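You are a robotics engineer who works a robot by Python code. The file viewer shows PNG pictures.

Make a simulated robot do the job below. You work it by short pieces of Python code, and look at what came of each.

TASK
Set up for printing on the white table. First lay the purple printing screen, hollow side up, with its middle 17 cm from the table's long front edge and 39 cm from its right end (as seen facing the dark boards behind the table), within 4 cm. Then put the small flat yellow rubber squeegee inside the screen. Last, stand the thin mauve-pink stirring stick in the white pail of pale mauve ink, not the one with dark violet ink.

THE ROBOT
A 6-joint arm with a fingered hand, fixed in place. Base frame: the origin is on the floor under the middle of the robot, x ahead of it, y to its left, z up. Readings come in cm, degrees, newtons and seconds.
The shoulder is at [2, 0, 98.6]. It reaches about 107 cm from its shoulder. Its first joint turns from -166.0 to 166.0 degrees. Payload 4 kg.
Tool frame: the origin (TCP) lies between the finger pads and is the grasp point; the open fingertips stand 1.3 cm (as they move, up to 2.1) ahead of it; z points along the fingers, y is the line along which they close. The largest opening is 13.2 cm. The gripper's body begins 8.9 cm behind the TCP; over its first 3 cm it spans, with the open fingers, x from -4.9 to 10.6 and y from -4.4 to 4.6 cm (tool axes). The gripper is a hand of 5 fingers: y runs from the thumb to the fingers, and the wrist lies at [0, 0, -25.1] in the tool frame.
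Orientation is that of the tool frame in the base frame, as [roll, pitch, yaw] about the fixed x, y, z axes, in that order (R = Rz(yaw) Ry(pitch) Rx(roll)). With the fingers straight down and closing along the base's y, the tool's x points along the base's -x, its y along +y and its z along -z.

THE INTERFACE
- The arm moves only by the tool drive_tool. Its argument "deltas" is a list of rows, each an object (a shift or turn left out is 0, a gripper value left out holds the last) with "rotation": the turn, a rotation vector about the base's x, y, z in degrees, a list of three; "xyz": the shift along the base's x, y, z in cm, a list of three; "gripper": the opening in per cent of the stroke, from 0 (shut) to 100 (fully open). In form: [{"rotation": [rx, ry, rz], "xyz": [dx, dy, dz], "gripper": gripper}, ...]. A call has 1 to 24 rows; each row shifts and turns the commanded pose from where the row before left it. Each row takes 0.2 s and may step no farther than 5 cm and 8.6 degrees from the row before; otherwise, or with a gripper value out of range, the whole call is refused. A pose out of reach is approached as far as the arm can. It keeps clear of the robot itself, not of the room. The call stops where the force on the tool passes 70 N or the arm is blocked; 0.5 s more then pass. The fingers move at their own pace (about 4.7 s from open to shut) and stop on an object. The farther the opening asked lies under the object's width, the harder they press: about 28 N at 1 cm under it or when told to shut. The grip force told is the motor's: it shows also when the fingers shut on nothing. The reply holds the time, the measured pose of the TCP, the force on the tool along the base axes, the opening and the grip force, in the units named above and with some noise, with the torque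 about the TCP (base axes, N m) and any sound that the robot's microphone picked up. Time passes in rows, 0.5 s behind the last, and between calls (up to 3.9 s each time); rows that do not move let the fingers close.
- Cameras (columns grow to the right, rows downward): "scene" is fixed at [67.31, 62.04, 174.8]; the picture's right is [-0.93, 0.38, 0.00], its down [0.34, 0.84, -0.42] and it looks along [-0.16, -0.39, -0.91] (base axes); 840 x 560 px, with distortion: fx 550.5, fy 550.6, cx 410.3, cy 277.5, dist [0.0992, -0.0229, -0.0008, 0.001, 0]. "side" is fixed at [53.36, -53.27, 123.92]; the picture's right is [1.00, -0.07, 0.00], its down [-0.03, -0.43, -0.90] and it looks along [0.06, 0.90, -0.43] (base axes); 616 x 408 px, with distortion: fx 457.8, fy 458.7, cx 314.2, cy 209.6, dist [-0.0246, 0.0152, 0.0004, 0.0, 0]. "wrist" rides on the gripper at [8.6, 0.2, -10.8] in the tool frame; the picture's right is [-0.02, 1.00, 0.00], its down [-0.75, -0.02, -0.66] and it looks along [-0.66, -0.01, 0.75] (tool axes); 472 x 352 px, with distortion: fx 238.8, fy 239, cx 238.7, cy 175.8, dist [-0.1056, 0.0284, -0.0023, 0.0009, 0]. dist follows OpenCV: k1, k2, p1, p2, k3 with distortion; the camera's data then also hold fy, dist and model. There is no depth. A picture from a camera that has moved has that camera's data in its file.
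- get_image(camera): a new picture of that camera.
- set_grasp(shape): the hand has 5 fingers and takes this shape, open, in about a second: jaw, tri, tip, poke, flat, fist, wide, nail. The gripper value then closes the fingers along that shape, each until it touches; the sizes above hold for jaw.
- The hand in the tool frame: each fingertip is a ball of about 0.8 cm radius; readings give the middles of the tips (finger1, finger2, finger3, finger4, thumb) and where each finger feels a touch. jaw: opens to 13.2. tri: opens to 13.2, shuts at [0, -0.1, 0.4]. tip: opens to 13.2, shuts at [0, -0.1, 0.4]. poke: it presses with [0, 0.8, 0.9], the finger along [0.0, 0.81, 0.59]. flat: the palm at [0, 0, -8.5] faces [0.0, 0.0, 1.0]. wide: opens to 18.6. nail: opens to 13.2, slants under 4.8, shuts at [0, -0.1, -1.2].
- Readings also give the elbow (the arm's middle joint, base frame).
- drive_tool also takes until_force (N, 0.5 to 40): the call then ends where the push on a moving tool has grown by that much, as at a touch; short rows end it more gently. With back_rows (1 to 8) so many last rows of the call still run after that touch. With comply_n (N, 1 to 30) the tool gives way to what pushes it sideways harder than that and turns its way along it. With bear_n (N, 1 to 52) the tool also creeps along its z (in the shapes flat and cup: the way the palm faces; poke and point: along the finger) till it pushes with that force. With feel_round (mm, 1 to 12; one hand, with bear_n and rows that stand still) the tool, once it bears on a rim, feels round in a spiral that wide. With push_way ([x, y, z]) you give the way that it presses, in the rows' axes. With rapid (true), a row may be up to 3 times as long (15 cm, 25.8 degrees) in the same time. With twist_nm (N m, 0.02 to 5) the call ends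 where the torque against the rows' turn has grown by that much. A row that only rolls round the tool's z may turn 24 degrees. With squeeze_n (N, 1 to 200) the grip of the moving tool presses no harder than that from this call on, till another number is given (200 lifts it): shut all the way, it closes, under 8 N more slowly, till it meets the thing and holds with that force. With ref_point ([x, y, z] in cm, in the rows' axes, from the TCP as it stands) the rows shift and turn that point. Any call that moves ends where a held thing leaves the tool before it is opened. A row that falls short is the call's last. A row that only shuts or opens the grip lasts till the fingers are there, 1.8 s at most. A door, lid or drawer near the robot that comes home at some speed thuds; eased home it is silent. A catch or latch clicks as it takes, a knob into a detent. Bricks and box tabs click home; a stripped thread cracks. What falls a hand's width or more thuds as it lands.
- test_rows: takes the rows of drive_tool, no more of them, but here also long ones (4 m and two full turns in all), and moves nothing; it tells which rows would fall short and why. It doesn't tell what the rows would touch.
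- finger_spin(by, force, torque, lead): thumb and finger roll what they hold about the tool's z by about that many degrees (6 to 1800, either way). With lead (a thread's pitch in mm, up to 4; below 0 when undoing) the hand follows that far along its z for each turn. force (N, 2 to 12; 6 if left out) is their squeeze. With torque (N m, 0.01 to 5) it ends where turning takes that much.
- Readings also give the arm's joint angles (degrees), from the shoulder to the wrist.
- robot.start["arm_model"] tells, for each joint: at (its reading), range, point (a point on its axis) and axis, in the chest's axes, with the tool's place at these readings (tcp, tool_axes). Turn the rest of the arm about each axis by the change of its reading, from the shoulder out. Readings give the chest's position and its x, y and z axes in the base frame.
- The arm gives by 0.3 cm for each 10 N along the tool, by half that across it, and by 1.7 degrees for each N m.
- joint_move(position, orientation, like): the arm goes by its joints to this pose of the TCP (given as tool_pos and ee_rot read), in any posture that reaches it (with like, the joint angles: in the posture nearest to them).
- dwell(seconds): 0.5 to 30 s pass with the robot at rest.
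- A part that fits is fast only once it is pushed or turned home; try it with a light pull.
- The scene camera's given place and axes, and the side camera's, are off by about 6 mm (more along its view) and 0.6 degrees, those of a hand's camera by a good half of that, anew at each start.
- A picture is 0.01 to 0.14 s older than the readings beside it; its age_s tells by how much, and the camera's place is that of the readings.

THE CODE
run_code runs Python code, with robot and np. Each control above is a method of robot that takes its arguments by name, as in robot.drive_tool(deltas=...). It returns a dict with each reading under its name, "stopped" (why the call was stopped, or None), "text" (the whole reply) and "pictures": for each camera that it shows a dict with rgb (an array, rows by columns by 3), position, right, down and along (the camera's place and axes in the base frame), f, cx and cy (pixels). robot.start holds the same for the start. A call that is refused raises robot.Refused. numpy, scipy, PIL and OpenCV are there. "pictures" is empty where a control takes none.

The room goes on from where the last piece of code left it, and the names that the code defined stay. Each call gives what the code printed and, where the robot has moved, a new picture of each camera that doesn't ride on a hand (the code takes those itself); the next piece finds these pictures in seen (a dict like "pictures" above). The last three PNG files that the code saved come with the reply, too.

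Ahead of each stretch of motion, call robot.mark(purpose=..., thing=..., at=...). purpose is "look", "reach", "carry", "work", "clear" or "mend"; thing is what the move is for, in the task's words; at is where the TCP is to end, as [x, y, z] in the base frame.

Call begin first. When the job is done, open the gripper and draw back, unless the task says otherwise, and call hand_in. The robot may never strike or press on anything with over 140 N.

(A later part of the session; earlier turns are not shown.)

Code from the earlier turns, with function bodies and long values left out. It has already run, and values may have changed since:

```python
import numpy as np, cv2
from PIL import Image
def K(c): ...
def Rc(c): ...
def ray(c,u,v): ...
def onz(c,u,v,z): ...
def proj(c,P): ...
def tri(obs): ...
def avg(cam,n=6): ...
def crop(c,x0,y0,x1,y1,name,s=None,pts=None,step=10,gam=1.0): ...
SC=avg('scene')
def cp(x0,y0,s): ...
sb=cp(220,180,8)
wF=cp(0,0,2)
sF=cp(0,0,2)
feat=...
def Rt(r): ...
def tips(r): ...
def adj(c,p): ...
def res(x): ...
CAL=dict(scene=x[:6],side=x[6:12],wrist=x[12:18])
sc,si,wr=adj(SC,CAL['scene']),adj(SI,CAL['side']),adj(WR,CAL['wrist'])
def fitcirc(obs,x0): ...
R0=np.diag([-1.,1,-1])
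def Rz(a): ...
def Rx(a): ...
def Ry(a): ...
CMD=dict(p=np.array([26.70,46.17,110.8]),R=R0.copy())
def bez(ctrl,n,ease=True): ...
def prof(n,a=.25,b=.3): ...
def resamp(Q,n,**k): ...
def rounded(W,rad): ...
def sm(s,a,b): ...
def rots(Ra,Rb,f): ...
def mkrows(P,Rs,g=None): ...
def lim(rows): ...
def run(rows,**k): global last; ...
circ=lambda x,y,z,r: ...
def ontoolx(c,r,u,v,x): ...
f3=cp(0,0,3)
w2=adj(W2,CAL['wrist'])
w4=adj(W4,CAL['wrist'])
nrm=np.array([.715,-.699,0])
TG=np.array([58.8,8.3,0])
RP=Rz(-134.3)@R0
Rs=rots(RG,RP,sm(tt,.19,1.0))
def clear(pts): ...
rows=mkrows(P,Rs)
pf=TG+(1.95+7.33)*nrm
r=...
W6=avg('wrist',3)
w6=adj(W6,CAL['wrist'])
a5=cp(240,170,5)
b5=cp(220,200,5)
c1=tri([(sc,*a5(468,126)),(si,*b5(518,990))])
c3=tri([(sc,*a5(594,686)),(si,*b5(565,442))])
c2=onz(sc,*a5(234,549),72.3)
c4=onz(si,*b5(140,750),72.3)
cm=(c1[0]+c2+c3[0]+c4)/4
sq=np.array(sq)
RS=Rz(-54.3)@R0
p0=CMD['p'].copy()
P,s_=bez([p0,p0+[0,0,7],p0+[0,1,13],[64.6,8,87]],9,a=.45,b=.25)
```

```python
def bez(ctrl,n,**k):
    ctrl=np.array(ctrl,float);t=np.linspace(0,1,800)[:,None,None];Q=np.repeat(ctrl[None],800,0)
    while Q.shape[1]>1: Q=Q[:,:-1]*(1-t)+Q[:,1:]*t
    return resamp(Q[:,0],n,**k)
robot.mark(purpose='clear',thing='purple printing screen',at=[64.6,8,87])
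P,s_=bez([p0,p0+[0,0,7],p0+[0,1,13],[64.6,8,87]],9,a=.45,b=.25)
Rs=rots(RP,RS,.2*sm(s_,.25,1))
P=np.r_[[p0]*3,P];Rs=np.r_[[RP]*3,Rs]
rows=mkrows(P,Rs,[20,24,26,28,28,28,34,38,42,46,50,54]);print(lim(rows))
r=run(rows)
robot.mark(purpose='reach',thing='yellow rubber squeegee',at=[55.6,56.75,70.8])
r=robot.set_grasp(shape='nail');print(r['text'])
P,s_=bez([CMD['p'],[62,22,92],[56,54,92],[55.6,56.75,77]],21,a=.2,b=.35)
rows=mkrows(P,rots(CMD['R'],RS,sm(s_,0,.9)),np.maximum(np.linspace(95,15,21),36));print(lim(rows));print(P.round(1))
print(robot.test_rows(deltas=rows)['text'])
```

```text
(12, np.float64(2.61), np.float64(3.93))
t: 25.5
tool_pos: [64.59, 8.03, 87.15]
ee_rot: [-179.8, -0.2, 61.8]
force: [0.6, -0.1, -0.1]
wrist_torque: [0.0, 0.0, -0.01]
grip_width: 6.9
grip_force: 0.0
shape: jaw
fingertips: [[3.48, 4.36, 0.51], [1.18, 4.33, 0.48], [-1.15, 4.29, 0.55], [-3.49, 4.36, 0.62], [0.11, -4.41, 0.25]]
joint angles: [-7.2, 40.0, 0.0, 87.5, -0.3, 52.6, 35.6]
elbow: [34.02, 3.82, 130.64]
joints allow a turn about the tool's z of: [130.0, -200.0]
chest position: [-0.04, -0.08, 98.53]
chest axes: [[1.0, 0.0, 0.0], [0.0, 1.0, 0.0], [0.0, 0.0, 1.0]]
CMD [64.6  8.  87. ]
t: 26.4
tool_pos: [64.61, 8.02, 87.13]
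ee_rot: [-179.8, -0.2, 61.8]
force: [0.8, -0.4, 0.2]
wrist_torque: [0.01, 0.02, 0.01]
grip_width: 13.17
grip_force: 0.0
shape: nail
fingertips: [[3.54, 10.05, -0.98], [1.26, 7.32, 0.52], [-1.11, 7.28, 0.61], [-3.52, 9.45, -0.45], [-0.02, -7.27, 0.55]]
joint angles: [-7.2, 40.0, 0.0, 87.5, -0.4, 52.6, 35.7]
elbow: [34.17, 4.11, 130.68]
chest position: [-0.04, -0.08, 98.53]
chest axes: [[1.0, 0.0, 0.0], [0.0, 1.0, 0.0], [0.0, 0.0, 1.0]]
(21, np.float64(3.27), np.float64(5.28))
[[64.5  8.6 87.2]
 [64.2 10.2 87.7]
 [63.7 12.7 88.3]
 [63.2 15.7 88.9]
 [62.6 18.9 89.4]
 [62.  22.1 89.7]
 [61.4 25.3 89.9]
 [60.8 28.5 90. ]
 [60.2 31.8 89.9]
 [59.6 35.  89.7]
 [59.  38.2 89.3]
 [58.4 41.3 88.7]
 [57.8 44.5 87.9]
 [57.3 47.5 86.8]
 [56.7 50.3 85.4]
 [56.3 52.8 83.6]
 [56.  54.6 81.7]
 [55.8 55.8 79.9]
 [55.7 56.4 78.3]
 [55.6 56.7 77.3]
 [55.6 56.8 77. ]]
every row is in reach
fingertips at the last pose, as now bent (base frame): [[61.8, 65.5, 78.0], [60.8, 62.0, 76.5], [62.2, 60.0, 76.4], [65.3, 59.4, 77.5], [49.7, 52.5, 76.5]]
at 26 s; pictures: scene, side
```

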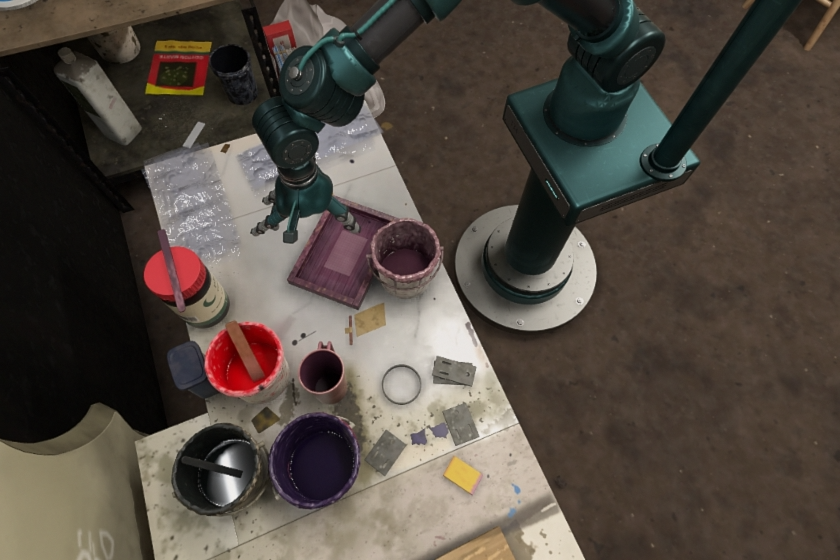

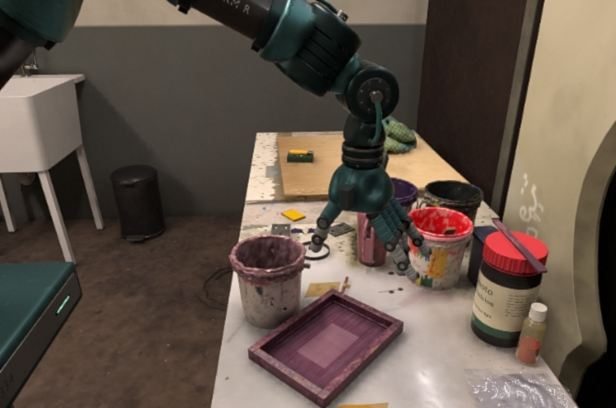

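```python
r=run(rows)
W7=avg('wrist',5);w7=adj(W7,CAL['wrist'])
crop(w7,0,0,472,352,'a.png',s=3,step=20,pts=list(sq)+list(tips(r)))
```

```text
t: 31.0
tool_pos: [55.67, 56.7, 77.05]
ee_rot: [-179.9, 0.3, 125.4]
force: [0.3, 0.0, 0.5]
wrist_torque: [0.03, -0.01, 0.02]
grip_width: 4.9
grip_force: 0.0
shape: nail
fingertips: [[3.53, 9.97, -1.07], [1.23, 3.17, -1.05], [-1.14, 3.24, -1.13], [-3.52, 10.3, -1.21], [0.07, -3.36, -1.29]]
joint angles: [-46.7, 67.6, 0.0, 45.1, 0.4, 67.5, 10.8]
elbow: [31.8, 31.62, 112.13]
joints allow a turn about the tool's z of: [160.0, -180.0]
chest position: [-0.04, -0.08, 98.53]
chest axes: [[1.0, 0.0, 0.0], [0.0, 1.0, 0.0], [0.0, 0.0, 1.0]]
CMD [55.6  56.75 77.  ]
a.png scale 3 origin 0 0
at 31 s; pictures: scene, side, a.png
```

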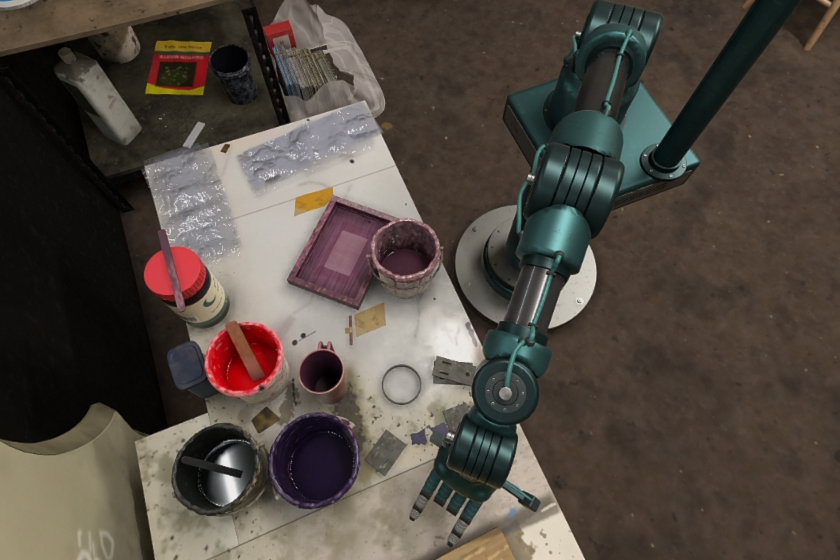

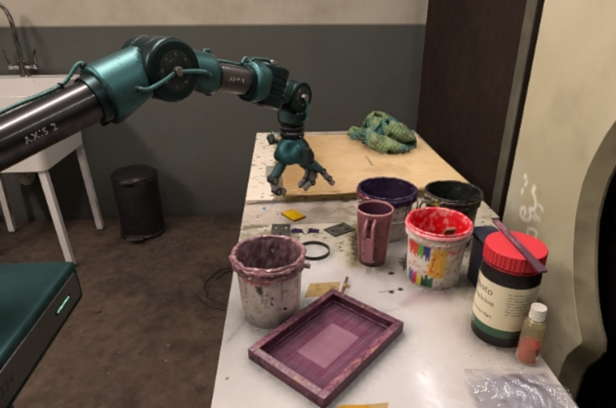

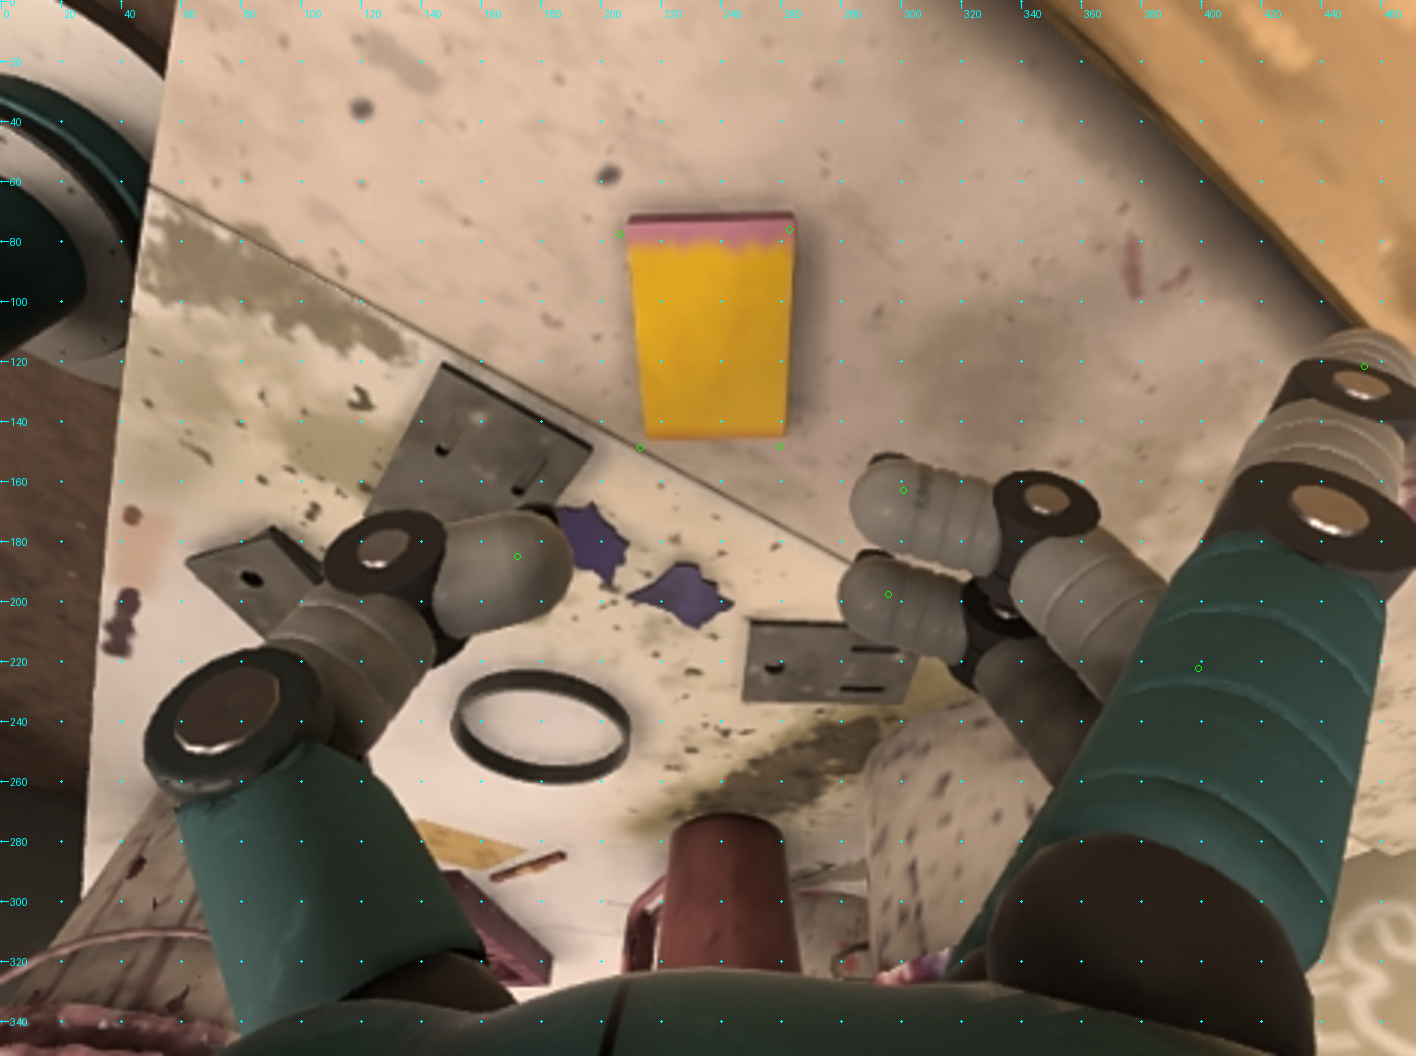

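```python
qs=[(646,440),(627,222),(797,218),(786,436)]
for z in(70.88,70.7): 
    A=np.array([onz(w7,*f3(*q),z) for q in qs]);print(z,A.mean(0).round(2),A.round(2).tolist())
B=np.array([tri([(w7,*f3(*a)),(w4,*f3(*b))])[0] for a,b in zip(qs,[(1090,260),(1325,80),(1374,208),(1155,360)])]);print(B,B.mean(0))
print('dot4',tri([(w7,*f3(608,175)),(w4,*f3(1344,27))]))
print('board edge',[onz(w7,*f3(*q),70.27).round(1) for q in[(1050,10),(1200,165),(1340,310)]])
print(tips(r).round(1))
```

```text
70.88 [55.45 57.02 70.88] [[55.6, 53.48, 70.88], [52.21, 58.29, 70.88], [55.3, 60.52, 70.88], [58.69, 55.77, 70.88]]
70.7 [55.5  56.94 70.7 ] [[55.65, 53.37, 70.7], [52.22, 58.23, 70.7], [55.34, 60.49, 70.7], [58.77, 55.68, 70.7]]
[[55.75 53.37 70.77]
 [52.35 58.2  70.69]
 [55.47 60.46 70.7 ]
 [58.91 55.64 70.73]] [55.62   56.9175 70.7225]
dot4 (array([51.5 , 58.69, 70.11]), [[1.5, 1.4], [1.0, -2.4]])
board edge [array([57. , 66.7, 70.3]), array([62.2, 66.8, 70.3]), array([68.5, 67.1, 70.3])]
[[61.8 65.4 78.1]
 [57.5 59.5 78.1]
 [59.  57.7 78.2]
 [66.1 59.8 78.3]
 [52.9 54.8 78.3]]
at 31 s; pictures: none, as the robot has not moved
```

```python
RS2=Rz(-55.3)@R0
robot.mark(purpose='reach',thing='yellow rubber squeegee',at=[55.75,56.68,70.1])
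P,s_=resamp(rounded([CMD['p'],[55.75,56.68,70.8]],1),7,a=.3,b=.5)
r=run(mkrows(P,rots(RS,RS2,s_)))
if not r['stopped'] and np.linalg.norm(r['force'])<2.5:
    r=run([dict(xyz=[0,0,-.2])]*7,until_force=3)
W8=avg('wrist',3);w8=adj(W8,CAL['wrist'])
crop(w8,0,0,472,352,'a.png',s=3,step=20)
crop(adj(avg('side',4),CAL['side']),250,160,350,240,'b.png',s=10)
```

```text
t: 32.7
tool_pos: [55.75, 56.73, 70.74]
ee_rot: [179.8, -0.2, 124.6]
force: [0.2, -0.1, 0.0]
wrist_torque: [0.0, 0.05, 0.04]
grip_width: 4.9
grip_force: 0.1
shape: nail
fingertips: [[3.53, 9.97, -1.07], [1.23, 3.17, -1.05], [-1.14, 3.24, -1.13], [-3.52, 10.3, -1.21], [0.07, -3.36, -1.29]]
joint angles: [-46.5, 72.0, 0.0, 45.3, -0.1, 62.4, 12.0]
elbow: [33.06, 32.12, 108.9]
joints allow a turn about the tool's z of: [160.0, -180.0]
chest position: [-0.04, -0.08, 98.53]
chest axes: [[1.0, 0.0, 0.0], [0.0, 1.0, 0.0], [0.0, 0.0, 1.0]]
CMD [55.75 56.68 70.8 ]
t: 34.8
tool_pos: [55.67, 56.69, 69.8]
ee_rot: [179.7, 0.0, 124.4]
force: [0.8, -0.7, 0.9]
wrist_torque: [0.02, 0.01, 0.06]
grip_width: 4.82
grip_force: 0.0
shape: nail
fingertips: [[3.53, 9.97, -1.07], [1.23, 3.17, -1.05], [-1.14, 3.24, -1.13], [-3.52, 10.3, -1.21], [0.07, -3.36, -1.29]]
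touch: [-, -, [-1.23, 2.87, -0.24], -, -]
joint angles: [-46.5, 72.7, 0.0, 45.4, 0.0, 61.6, 12.0]
elbow: [32.87, 32.63, 108.08]
joints allow a turn about the tool's z of: [160.0, -180.0]
chest position: [-0.04, -0.08, 98.53]
chest axes: [[1.0, 0.0, 0.0], [0.0, 1.0, 0.0], [0.0, 0.0, 1.0]]
stopped in row 7: the force on the tool changed by as much as was asked; the commanded pose now lies on the row's line, as far along as the tool got
CMD [55.67 56.69 69.8 ]
a.png scale 3 origin 0 0
b.png scale 10 origin 250 160
at 35 s; pictures: scene, side, a.png, b.png
```

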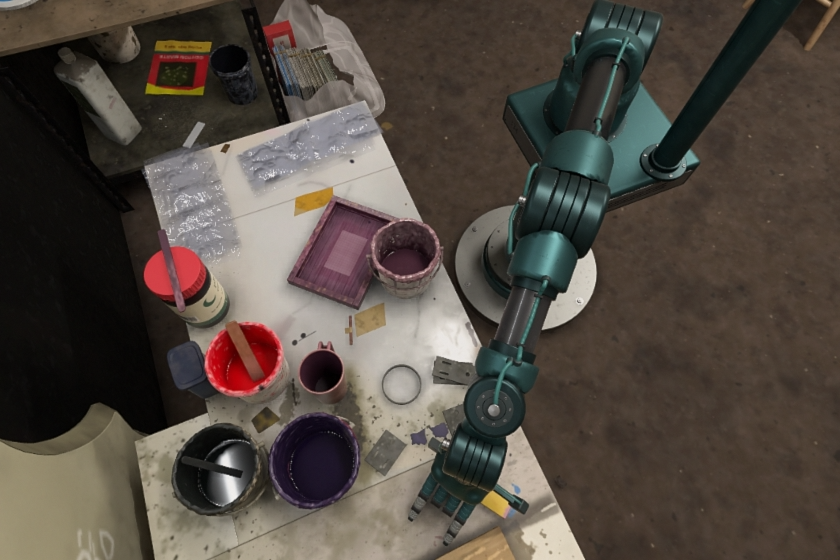

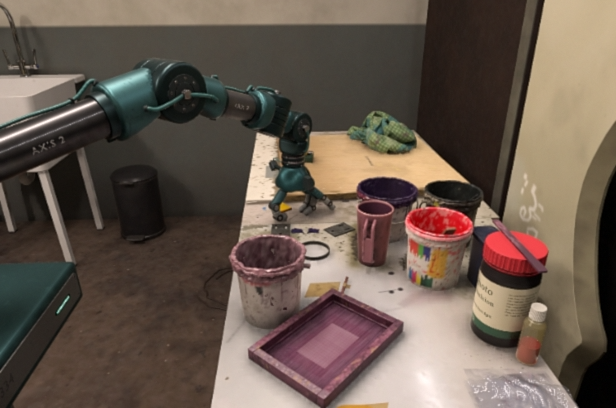

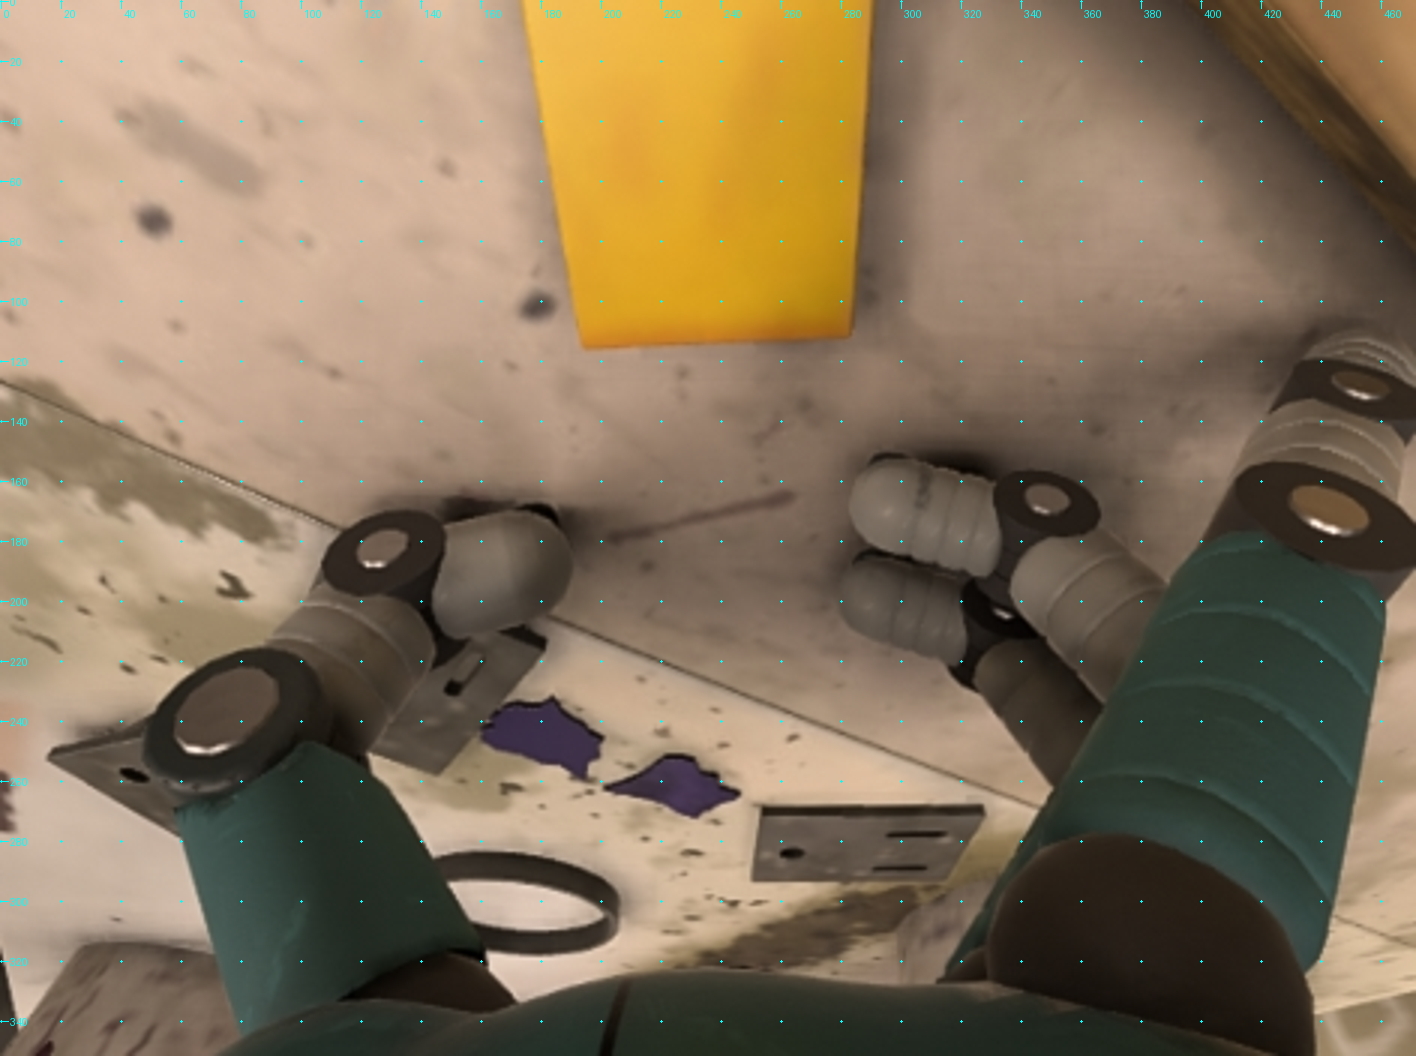

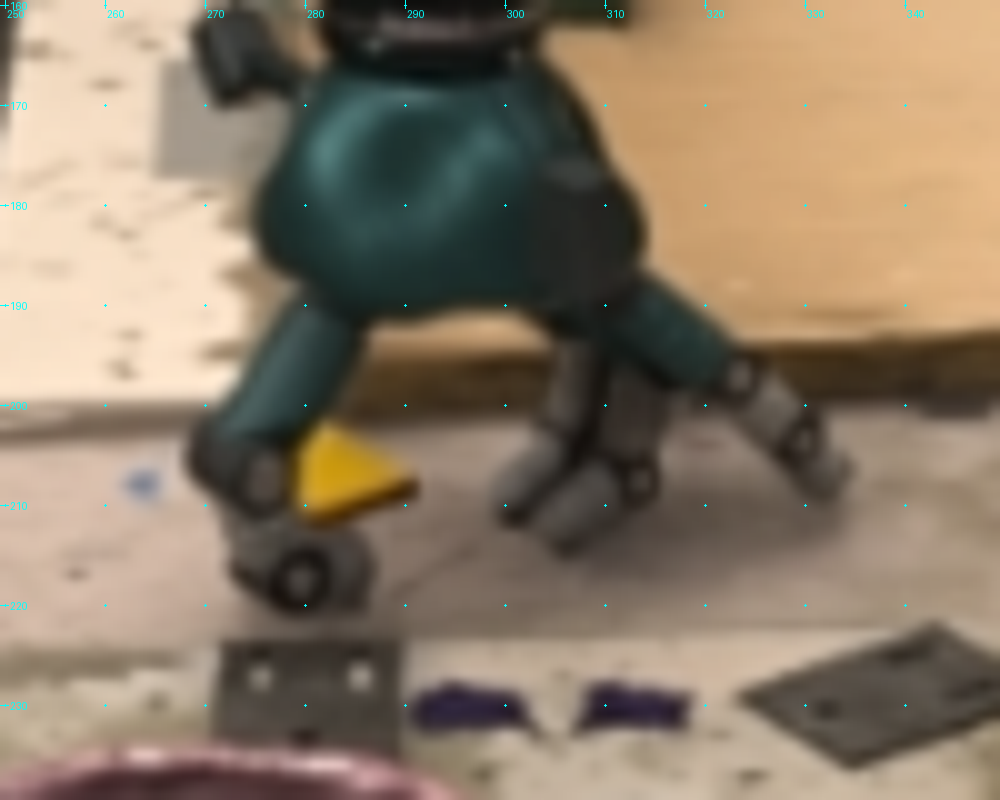

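```python
W9=avg('wrist',5);w9=adj(W9,CAL['wrist']);S9=adj(avg('scene',6),CAL['scene']);I9=adj(avg('side',6),CAL['side'])
print('change in wrist picture',np.abs(W9['rgb'].astype(float)-W8['rgb']).mean())
for z in(70.6,70.7): print([onz(w9,*f3(*q),z).round(2) for q in[(583,349),(852,336),(523,0),(872,0)]])
print('dot4',onz(w9,*f3(538,305),70.05),'dot3',onz(w9,*f3(153,221),70.05))
print('board',[onz(w9,*f3(*q),70.05).round(2) for q in[(1190,5),(1300,125),(1410,248)]])
crop(S9,400,420,600,560,'a.png',s=7)
d=np.abs(S9['rgb'].astype(float)/S9['rgb'][:150,:300].mean()-SC['rgb']/SC['rgb'][:150,:300].mean()).mean(2)
Image.fromarray(np.clip(d*200,0,255).astype(np.uint8)).resize((1260,840)).save('b.png')
crop(w9,0,0,472,352,'c.png',s=2,step=20)
print('board corner',tri([(sc,*sF(997,1053)),(si,*sb(515,117)),(wr,*wF(641,298))]))
```

```text
change in wrist picture 8.02651113893169
[array([52.19, 58.68, 70.6 ]), array([55.35, 61.01, 70.6 ]), array([49.61, 62.18, 70.6 ]), array([52.89, 64.33, 70.6 ])]
[array([52.17, 58.73, 70.7 ]), array([55.31, 61.04, 70.7 ]), array([49.63, 62.19, 70.7 ]), array([52.87, 64.32, 70.7 ])]
dot4 [51.34588459 58.66618529 70.05      ] dot3 [45.98774539 56.84868282 70.05      ]
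board [array([56.19, 66.57, 70.05]), array([58.61, 66.67, 70.05]), array([61.67, 66.81, 70.05])]
a.png scale 7 origin 400 420
c.png scale 2 origin 0 0
board corner (array([53.1 , 66.29, 72.06]), [[1.8, -0.6], [-0.4, 1.5], [0.6, 2.2]])
at 35 s; pictures: a.png, b.png, c.png
```

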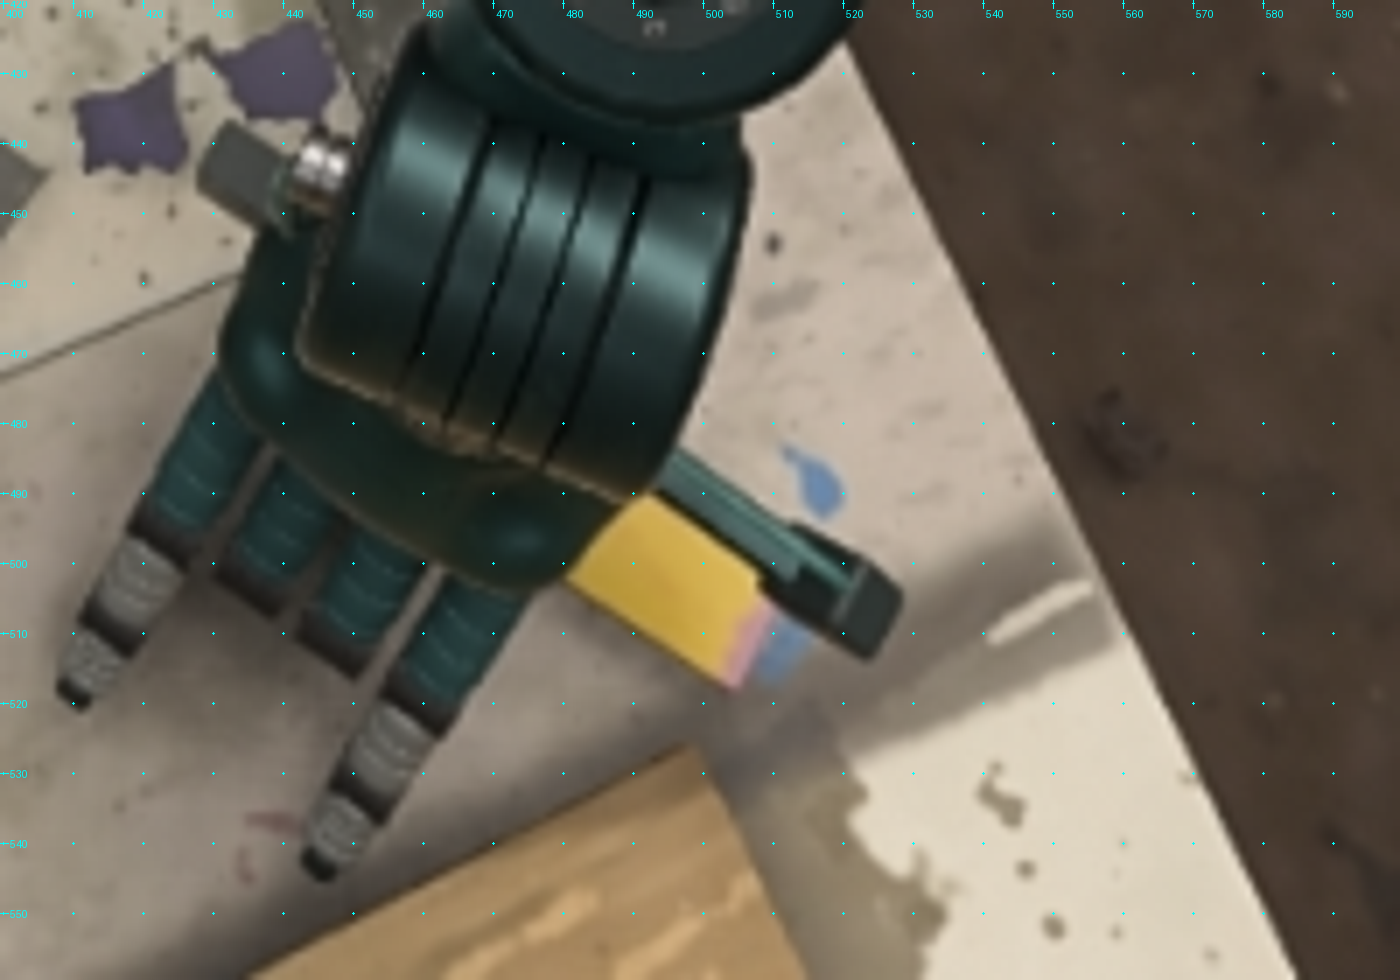

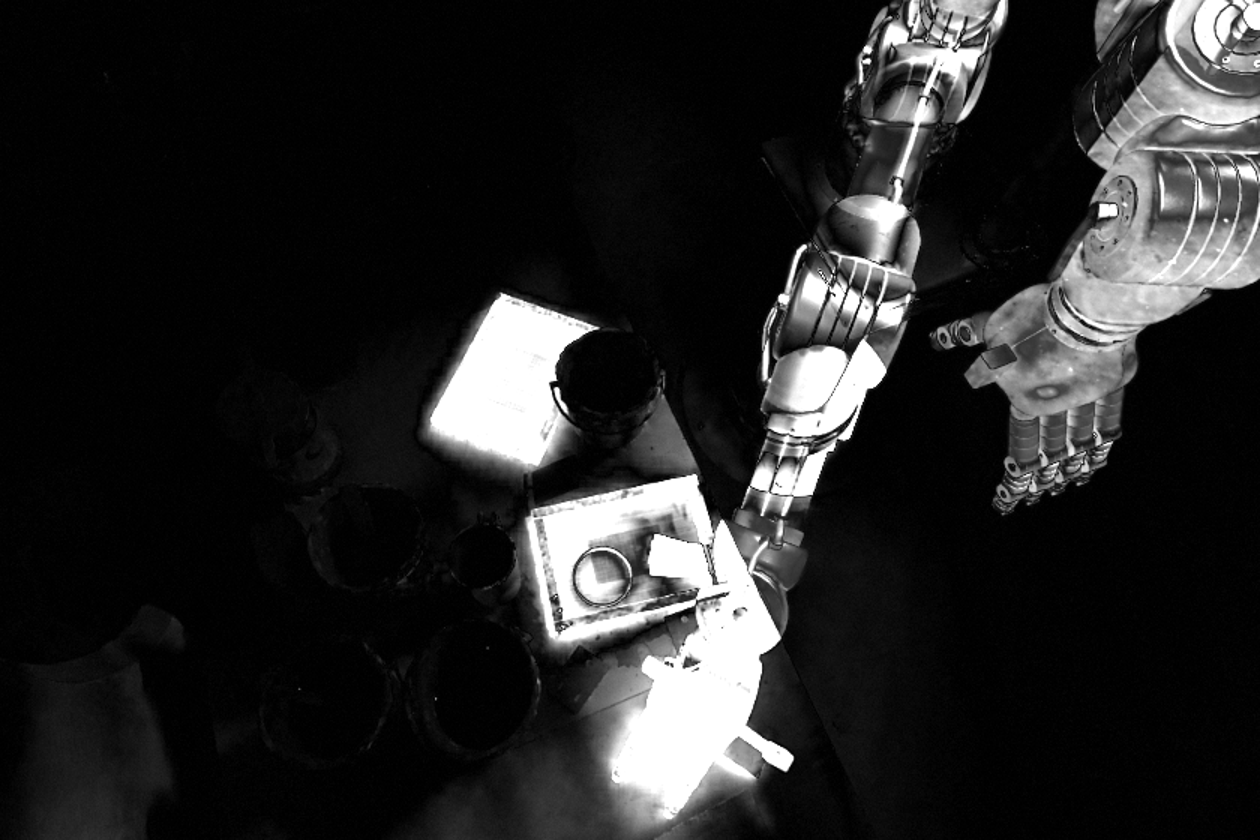

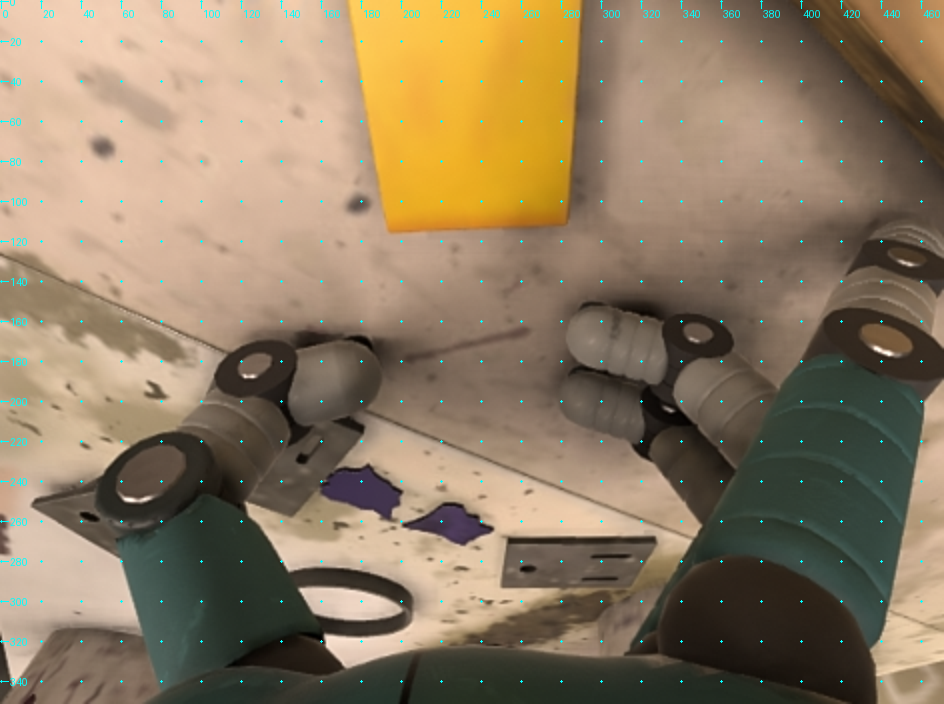

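```python
CMD['p']=np.array([55.75,56.68,69.85]);CMD['R']=RS2
SQ=np.array([52.03,62.22,0])
robot.mark(purpose='mend',thing='yellow rubber squeegee',at=[52.03,62.22,70.3])
RS3=Rz(-143.7)@R0
p0=CMD['p'].copy()
P,s_=bez([p0,p0+[0,0,4.5],SQ+[.5,-1,75],SQ+[0,0,72.8]],16,a=.15,b=.3)
tt=np.arange(1,17)/16
rows=mkrows(P,rots(RS2,RS3,sm(tt,.07,.95)),[36,36,36]+list(np.minimum(np.linspace(40,80,13),53)));print(lim(rows));print(P.round(1))
r=run(rows)
W10=avg('wrist',4);w10=adj(W10,CAL['wrist'])
ax=np.array([-.592,.806,0]);ay=np.array([.806,.592,0])
sq2=[SQ+[0,0,70.65]+i*2.92*ax+j*1.92*ay for i in(-1,1) for j in(-1,1)]
crop(w10,0,0,472,352,'a.png',s=3,step=20,pts=sq2+list(tips(r)))
print(tips(r).round(1))
```

```text
(16, np.float64(0.71), np.float64(7.83))
[[55.7 56.7 70.1]
 [55.7 56.7 70.7]
 [55.6 56.9 71.3]
 [55.4 57.1 72. ]
 [55.2 57.4 72.6]
 [54.9 57.9 73.1]
 [54.6 58.3 73.5]
 [54.2 58.9 73.8]
 [53.8 59.4 73.9]
 [53.4 60.  74. ]
 [53.  60.6 74. ]
 [52.7 61.2 73.8]
 [52.4 61.7 73.5]
 [52.2 62.  73.2]
 [52.1 62.2 72.9]
 [52.  62.2 72.8]]
t: 38.3
tool_pos: [51.96, 62.15, 72.69]
ee_rot: [179.9, -0.1, 36.4]
force: [-0.5, 0.2, 0.3]
wrist_torque: [0.02, -0.02, -0.01]
grip_width: 7.0
grip_force: 0.1
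shape: nail
fingertips: [[3.53, 9.97, -1.07], [1.18, 4.34, 0.41], [-1.18, 4.29, 0.37], [-3.52, 10.3, -1.21], [-0.07, -4.6, 0.17]]
joint angles: [-51.3, 74.7, 0.0, 35.9, 0.3, 69.4, 104.6]
elbow: [30.11, 34.97, 106.42]
joints allow a turn about the tool's z of: [60.0, -270.0]
chest position: [-0.04, -0.08, 98.53]
chest axes: [[1.0, 0.0, 0.0], [0.0, 1.0, 0.0], [0.0, 0.0, 1.0]]
CMD [52.03 62.22 72.8 ]
a.png scale 3 origin 0 0
[[60.7 56.2 73.8]
 [55.5 59.4 72.3]
 [53.6 58.  72.3]
 [55.2 51.8 73.9]
 [49.2 65.8 72.5]]
at 38 s; pictures: scene, side, a.png
```

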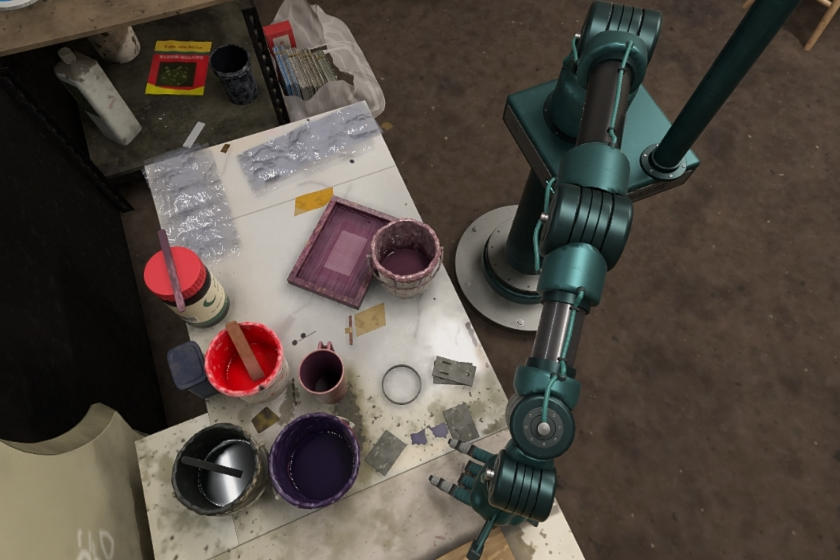

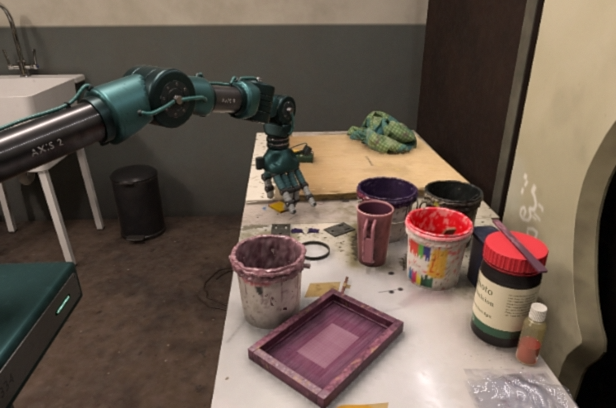

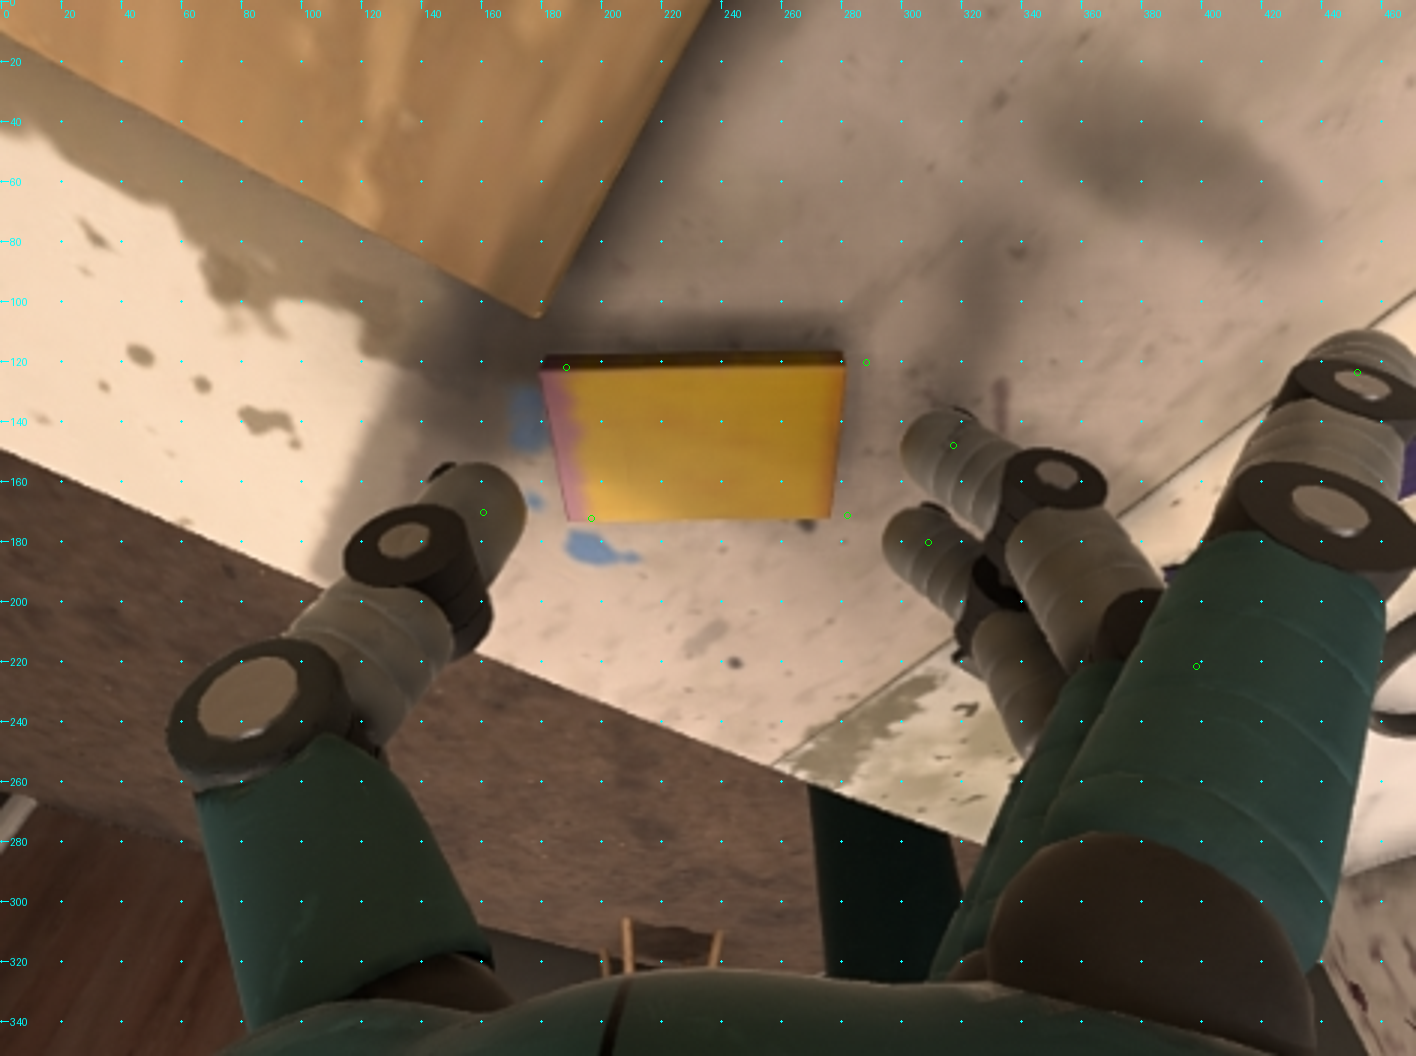

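```python
A=np.array([onz(w10,*f3(*q),70.65) for q in[(540,371),(847,365),(831,517),(567,521)]]);print(A.round(2),A.mean(0),[np.linalg.norm(A[i]-A[i-1]).round(2) for i in range(4)],[np.degrees(np.arctan2(*(A[i]-A[i-1])[1::-1])).round(1) for i in range(4)])
SQ=A.mean(0)*[1,1,0]
robot.mark(purpose='reach',thing='yellow rubber squeegee',at=[float(SQ[0]),float(SQ[1]),70.7])
P,s_=resamp(rounded([CMD['p'],SQ+[0,0,71.7]],1),4)
r=run(mkrows(P,[RS3]*4,47))
W11=avg('wrist',4);w11=adj(W11,CAL['wrist'])
crop(w11,130,90,360,230,'a.png',s=6,step=20,pts=list(A)+list(tips(r)))
```

```text
[[51.49 66.11 70.65]
 [55.04 61.28 70.65]
 [51.95 59.   70.65]
 [48.36 63.87 70.65]] [51.71046614 62.56684493 70.65      ] [np.float64(3.85), np.float64(5.99), np.float64(3.85), np.float64(6.05)] [np.float64(35.5), np.float64(-53.6), np.float64(-143.6), np.float64(126.4)]
t: 39.6
tool_pos: [51.6, 62.6, 71.55]
ee_rot: [179.9, -0.1, 36.4]
force: [0.7, 0.1, -1.2]
wrist_torque: [-0.02, 0.02, 0.01]
grip_width: 6.37
grip_force: 0.1
shape: nail
fingertips: [[3.54, 9.72, -0.64], [1.26, 3.62, -0.14], [-1.19, 3.65, -0.13], [-3.55, 9.98, -1.01], [0.05, -3.72, -0.21]]
joint angles: [-51.6, 76.0, 0.0, 34.8, 0.3, 69.2, 104.9]
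elbow: [30.07, 35.14, 105.71]
joints allow a turn about the tool's z of: [60.0, -270.0]
chest position: [-0.04, -0.08, 98.53]
chest axes: [[1.0, 0.0, 0.0], [0.0, 1.0, 0.0], [0.0, 0.0, 1.0]]
CMD [51.71 62.57 71.7 ]
a.png scale 6 origin 130 90
at 40 s; pictures: scene, side, a.png
```

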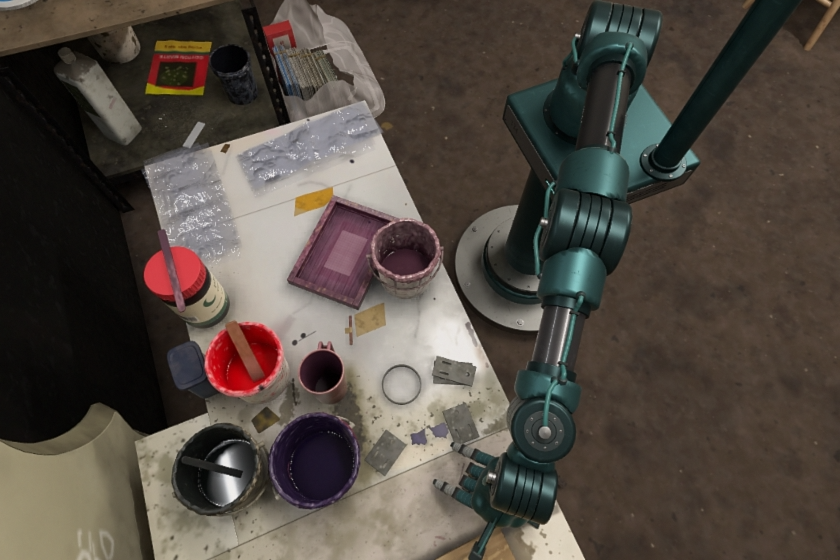

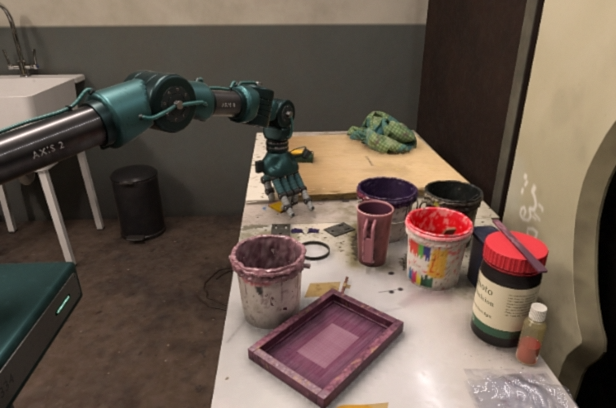

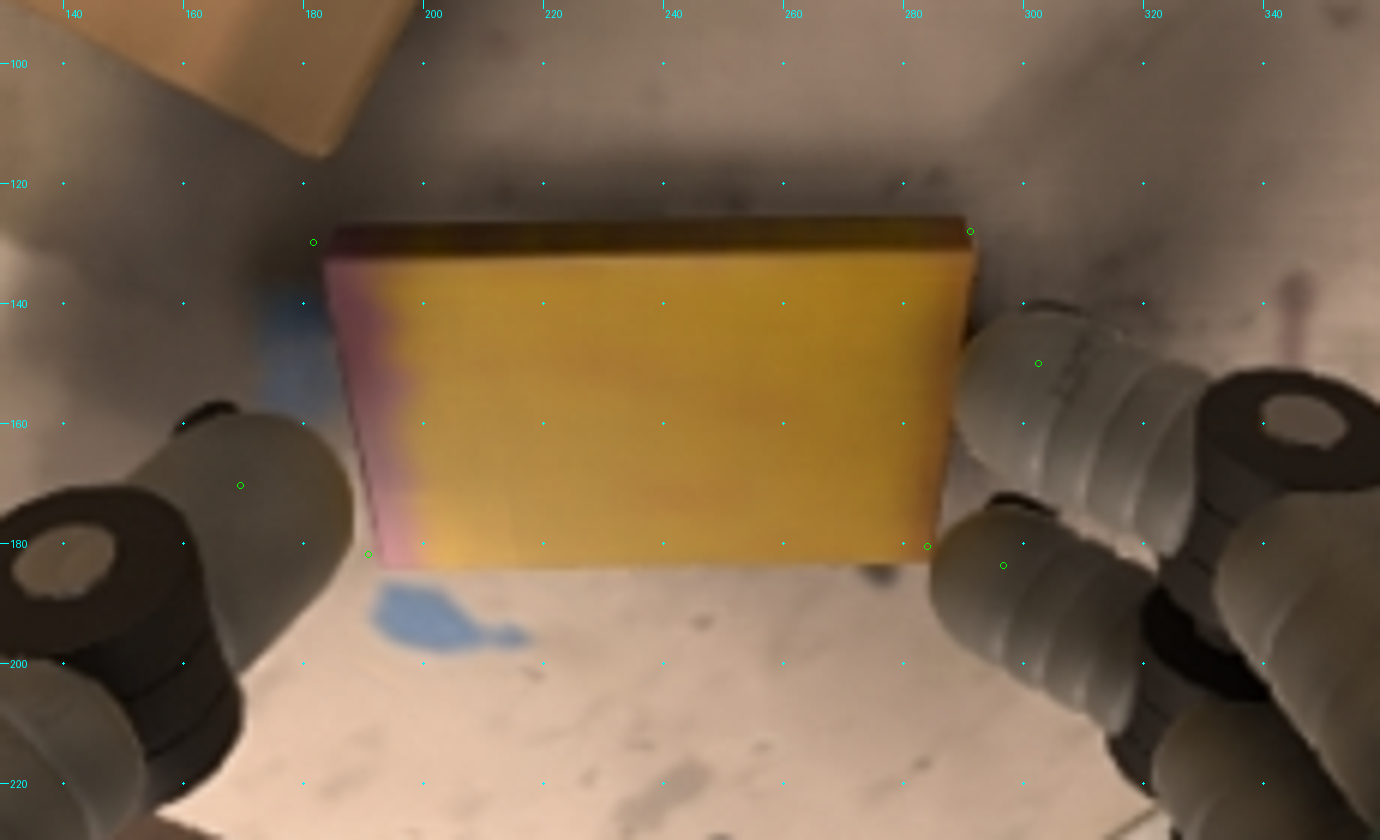

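```python
r=run([dict(xyz=[.05,-.07,0],gripper=51.5),dict(xyz=[0,0,-.05])]+[dict(xyz=[0,0,-.15])]*7,until_force=3)
W11=avg('wrist',4);w11=adj(W11,CAL['wrist'])
crop(w11,130,90,360,230,'a.png',s=6,step=20,pts=list(A)+list(tips(r)))
```

```text
t: 41.7
tool_pos: [51.66, 62.48, 71.17]
ee_rot: [179.9, -0.1, 36.4]
force: [0.1, -0.2, 0.1]
wrist_torque: [0.02, 0.01, -0.01]
grip_width: 6.73
grip_force: 0.0
shape: nail
fingertips: [[3.48, 10.17, -1.19], [1.21, 4.22, 0.25], [-1.21, 4.17, 0.22], [-3.48, 9.91, -0.91], [0.0, -4.6, 0.06]]
touch: [-, -, -, -, [-0.08, -5.04, 1.13]]
joint angles: [-51.6, 76.1, 0.0, 35.3, 0.2, 68.6, 105.0]
elbow: [29.87, 35.38, 105.55]
joints allow a turn about the tool's z of: [60.0, -270.0]
chest position: [-0.04, -0.08, 98.53]
chest axes: [[1.0, 0.0, 0.0], [0.0, 1.0, 0.0], [0.0, 0.0, 1.0]]
stopped in row 7: the force on the tool changed by as much as was asked; the commanded pose now lies on the row's line, as far along as the tool got
CMD [51.66 62.48 71.17]
a.png scale 6 origin 130 90
at 42 s; pictures: scene, side, a.png
```

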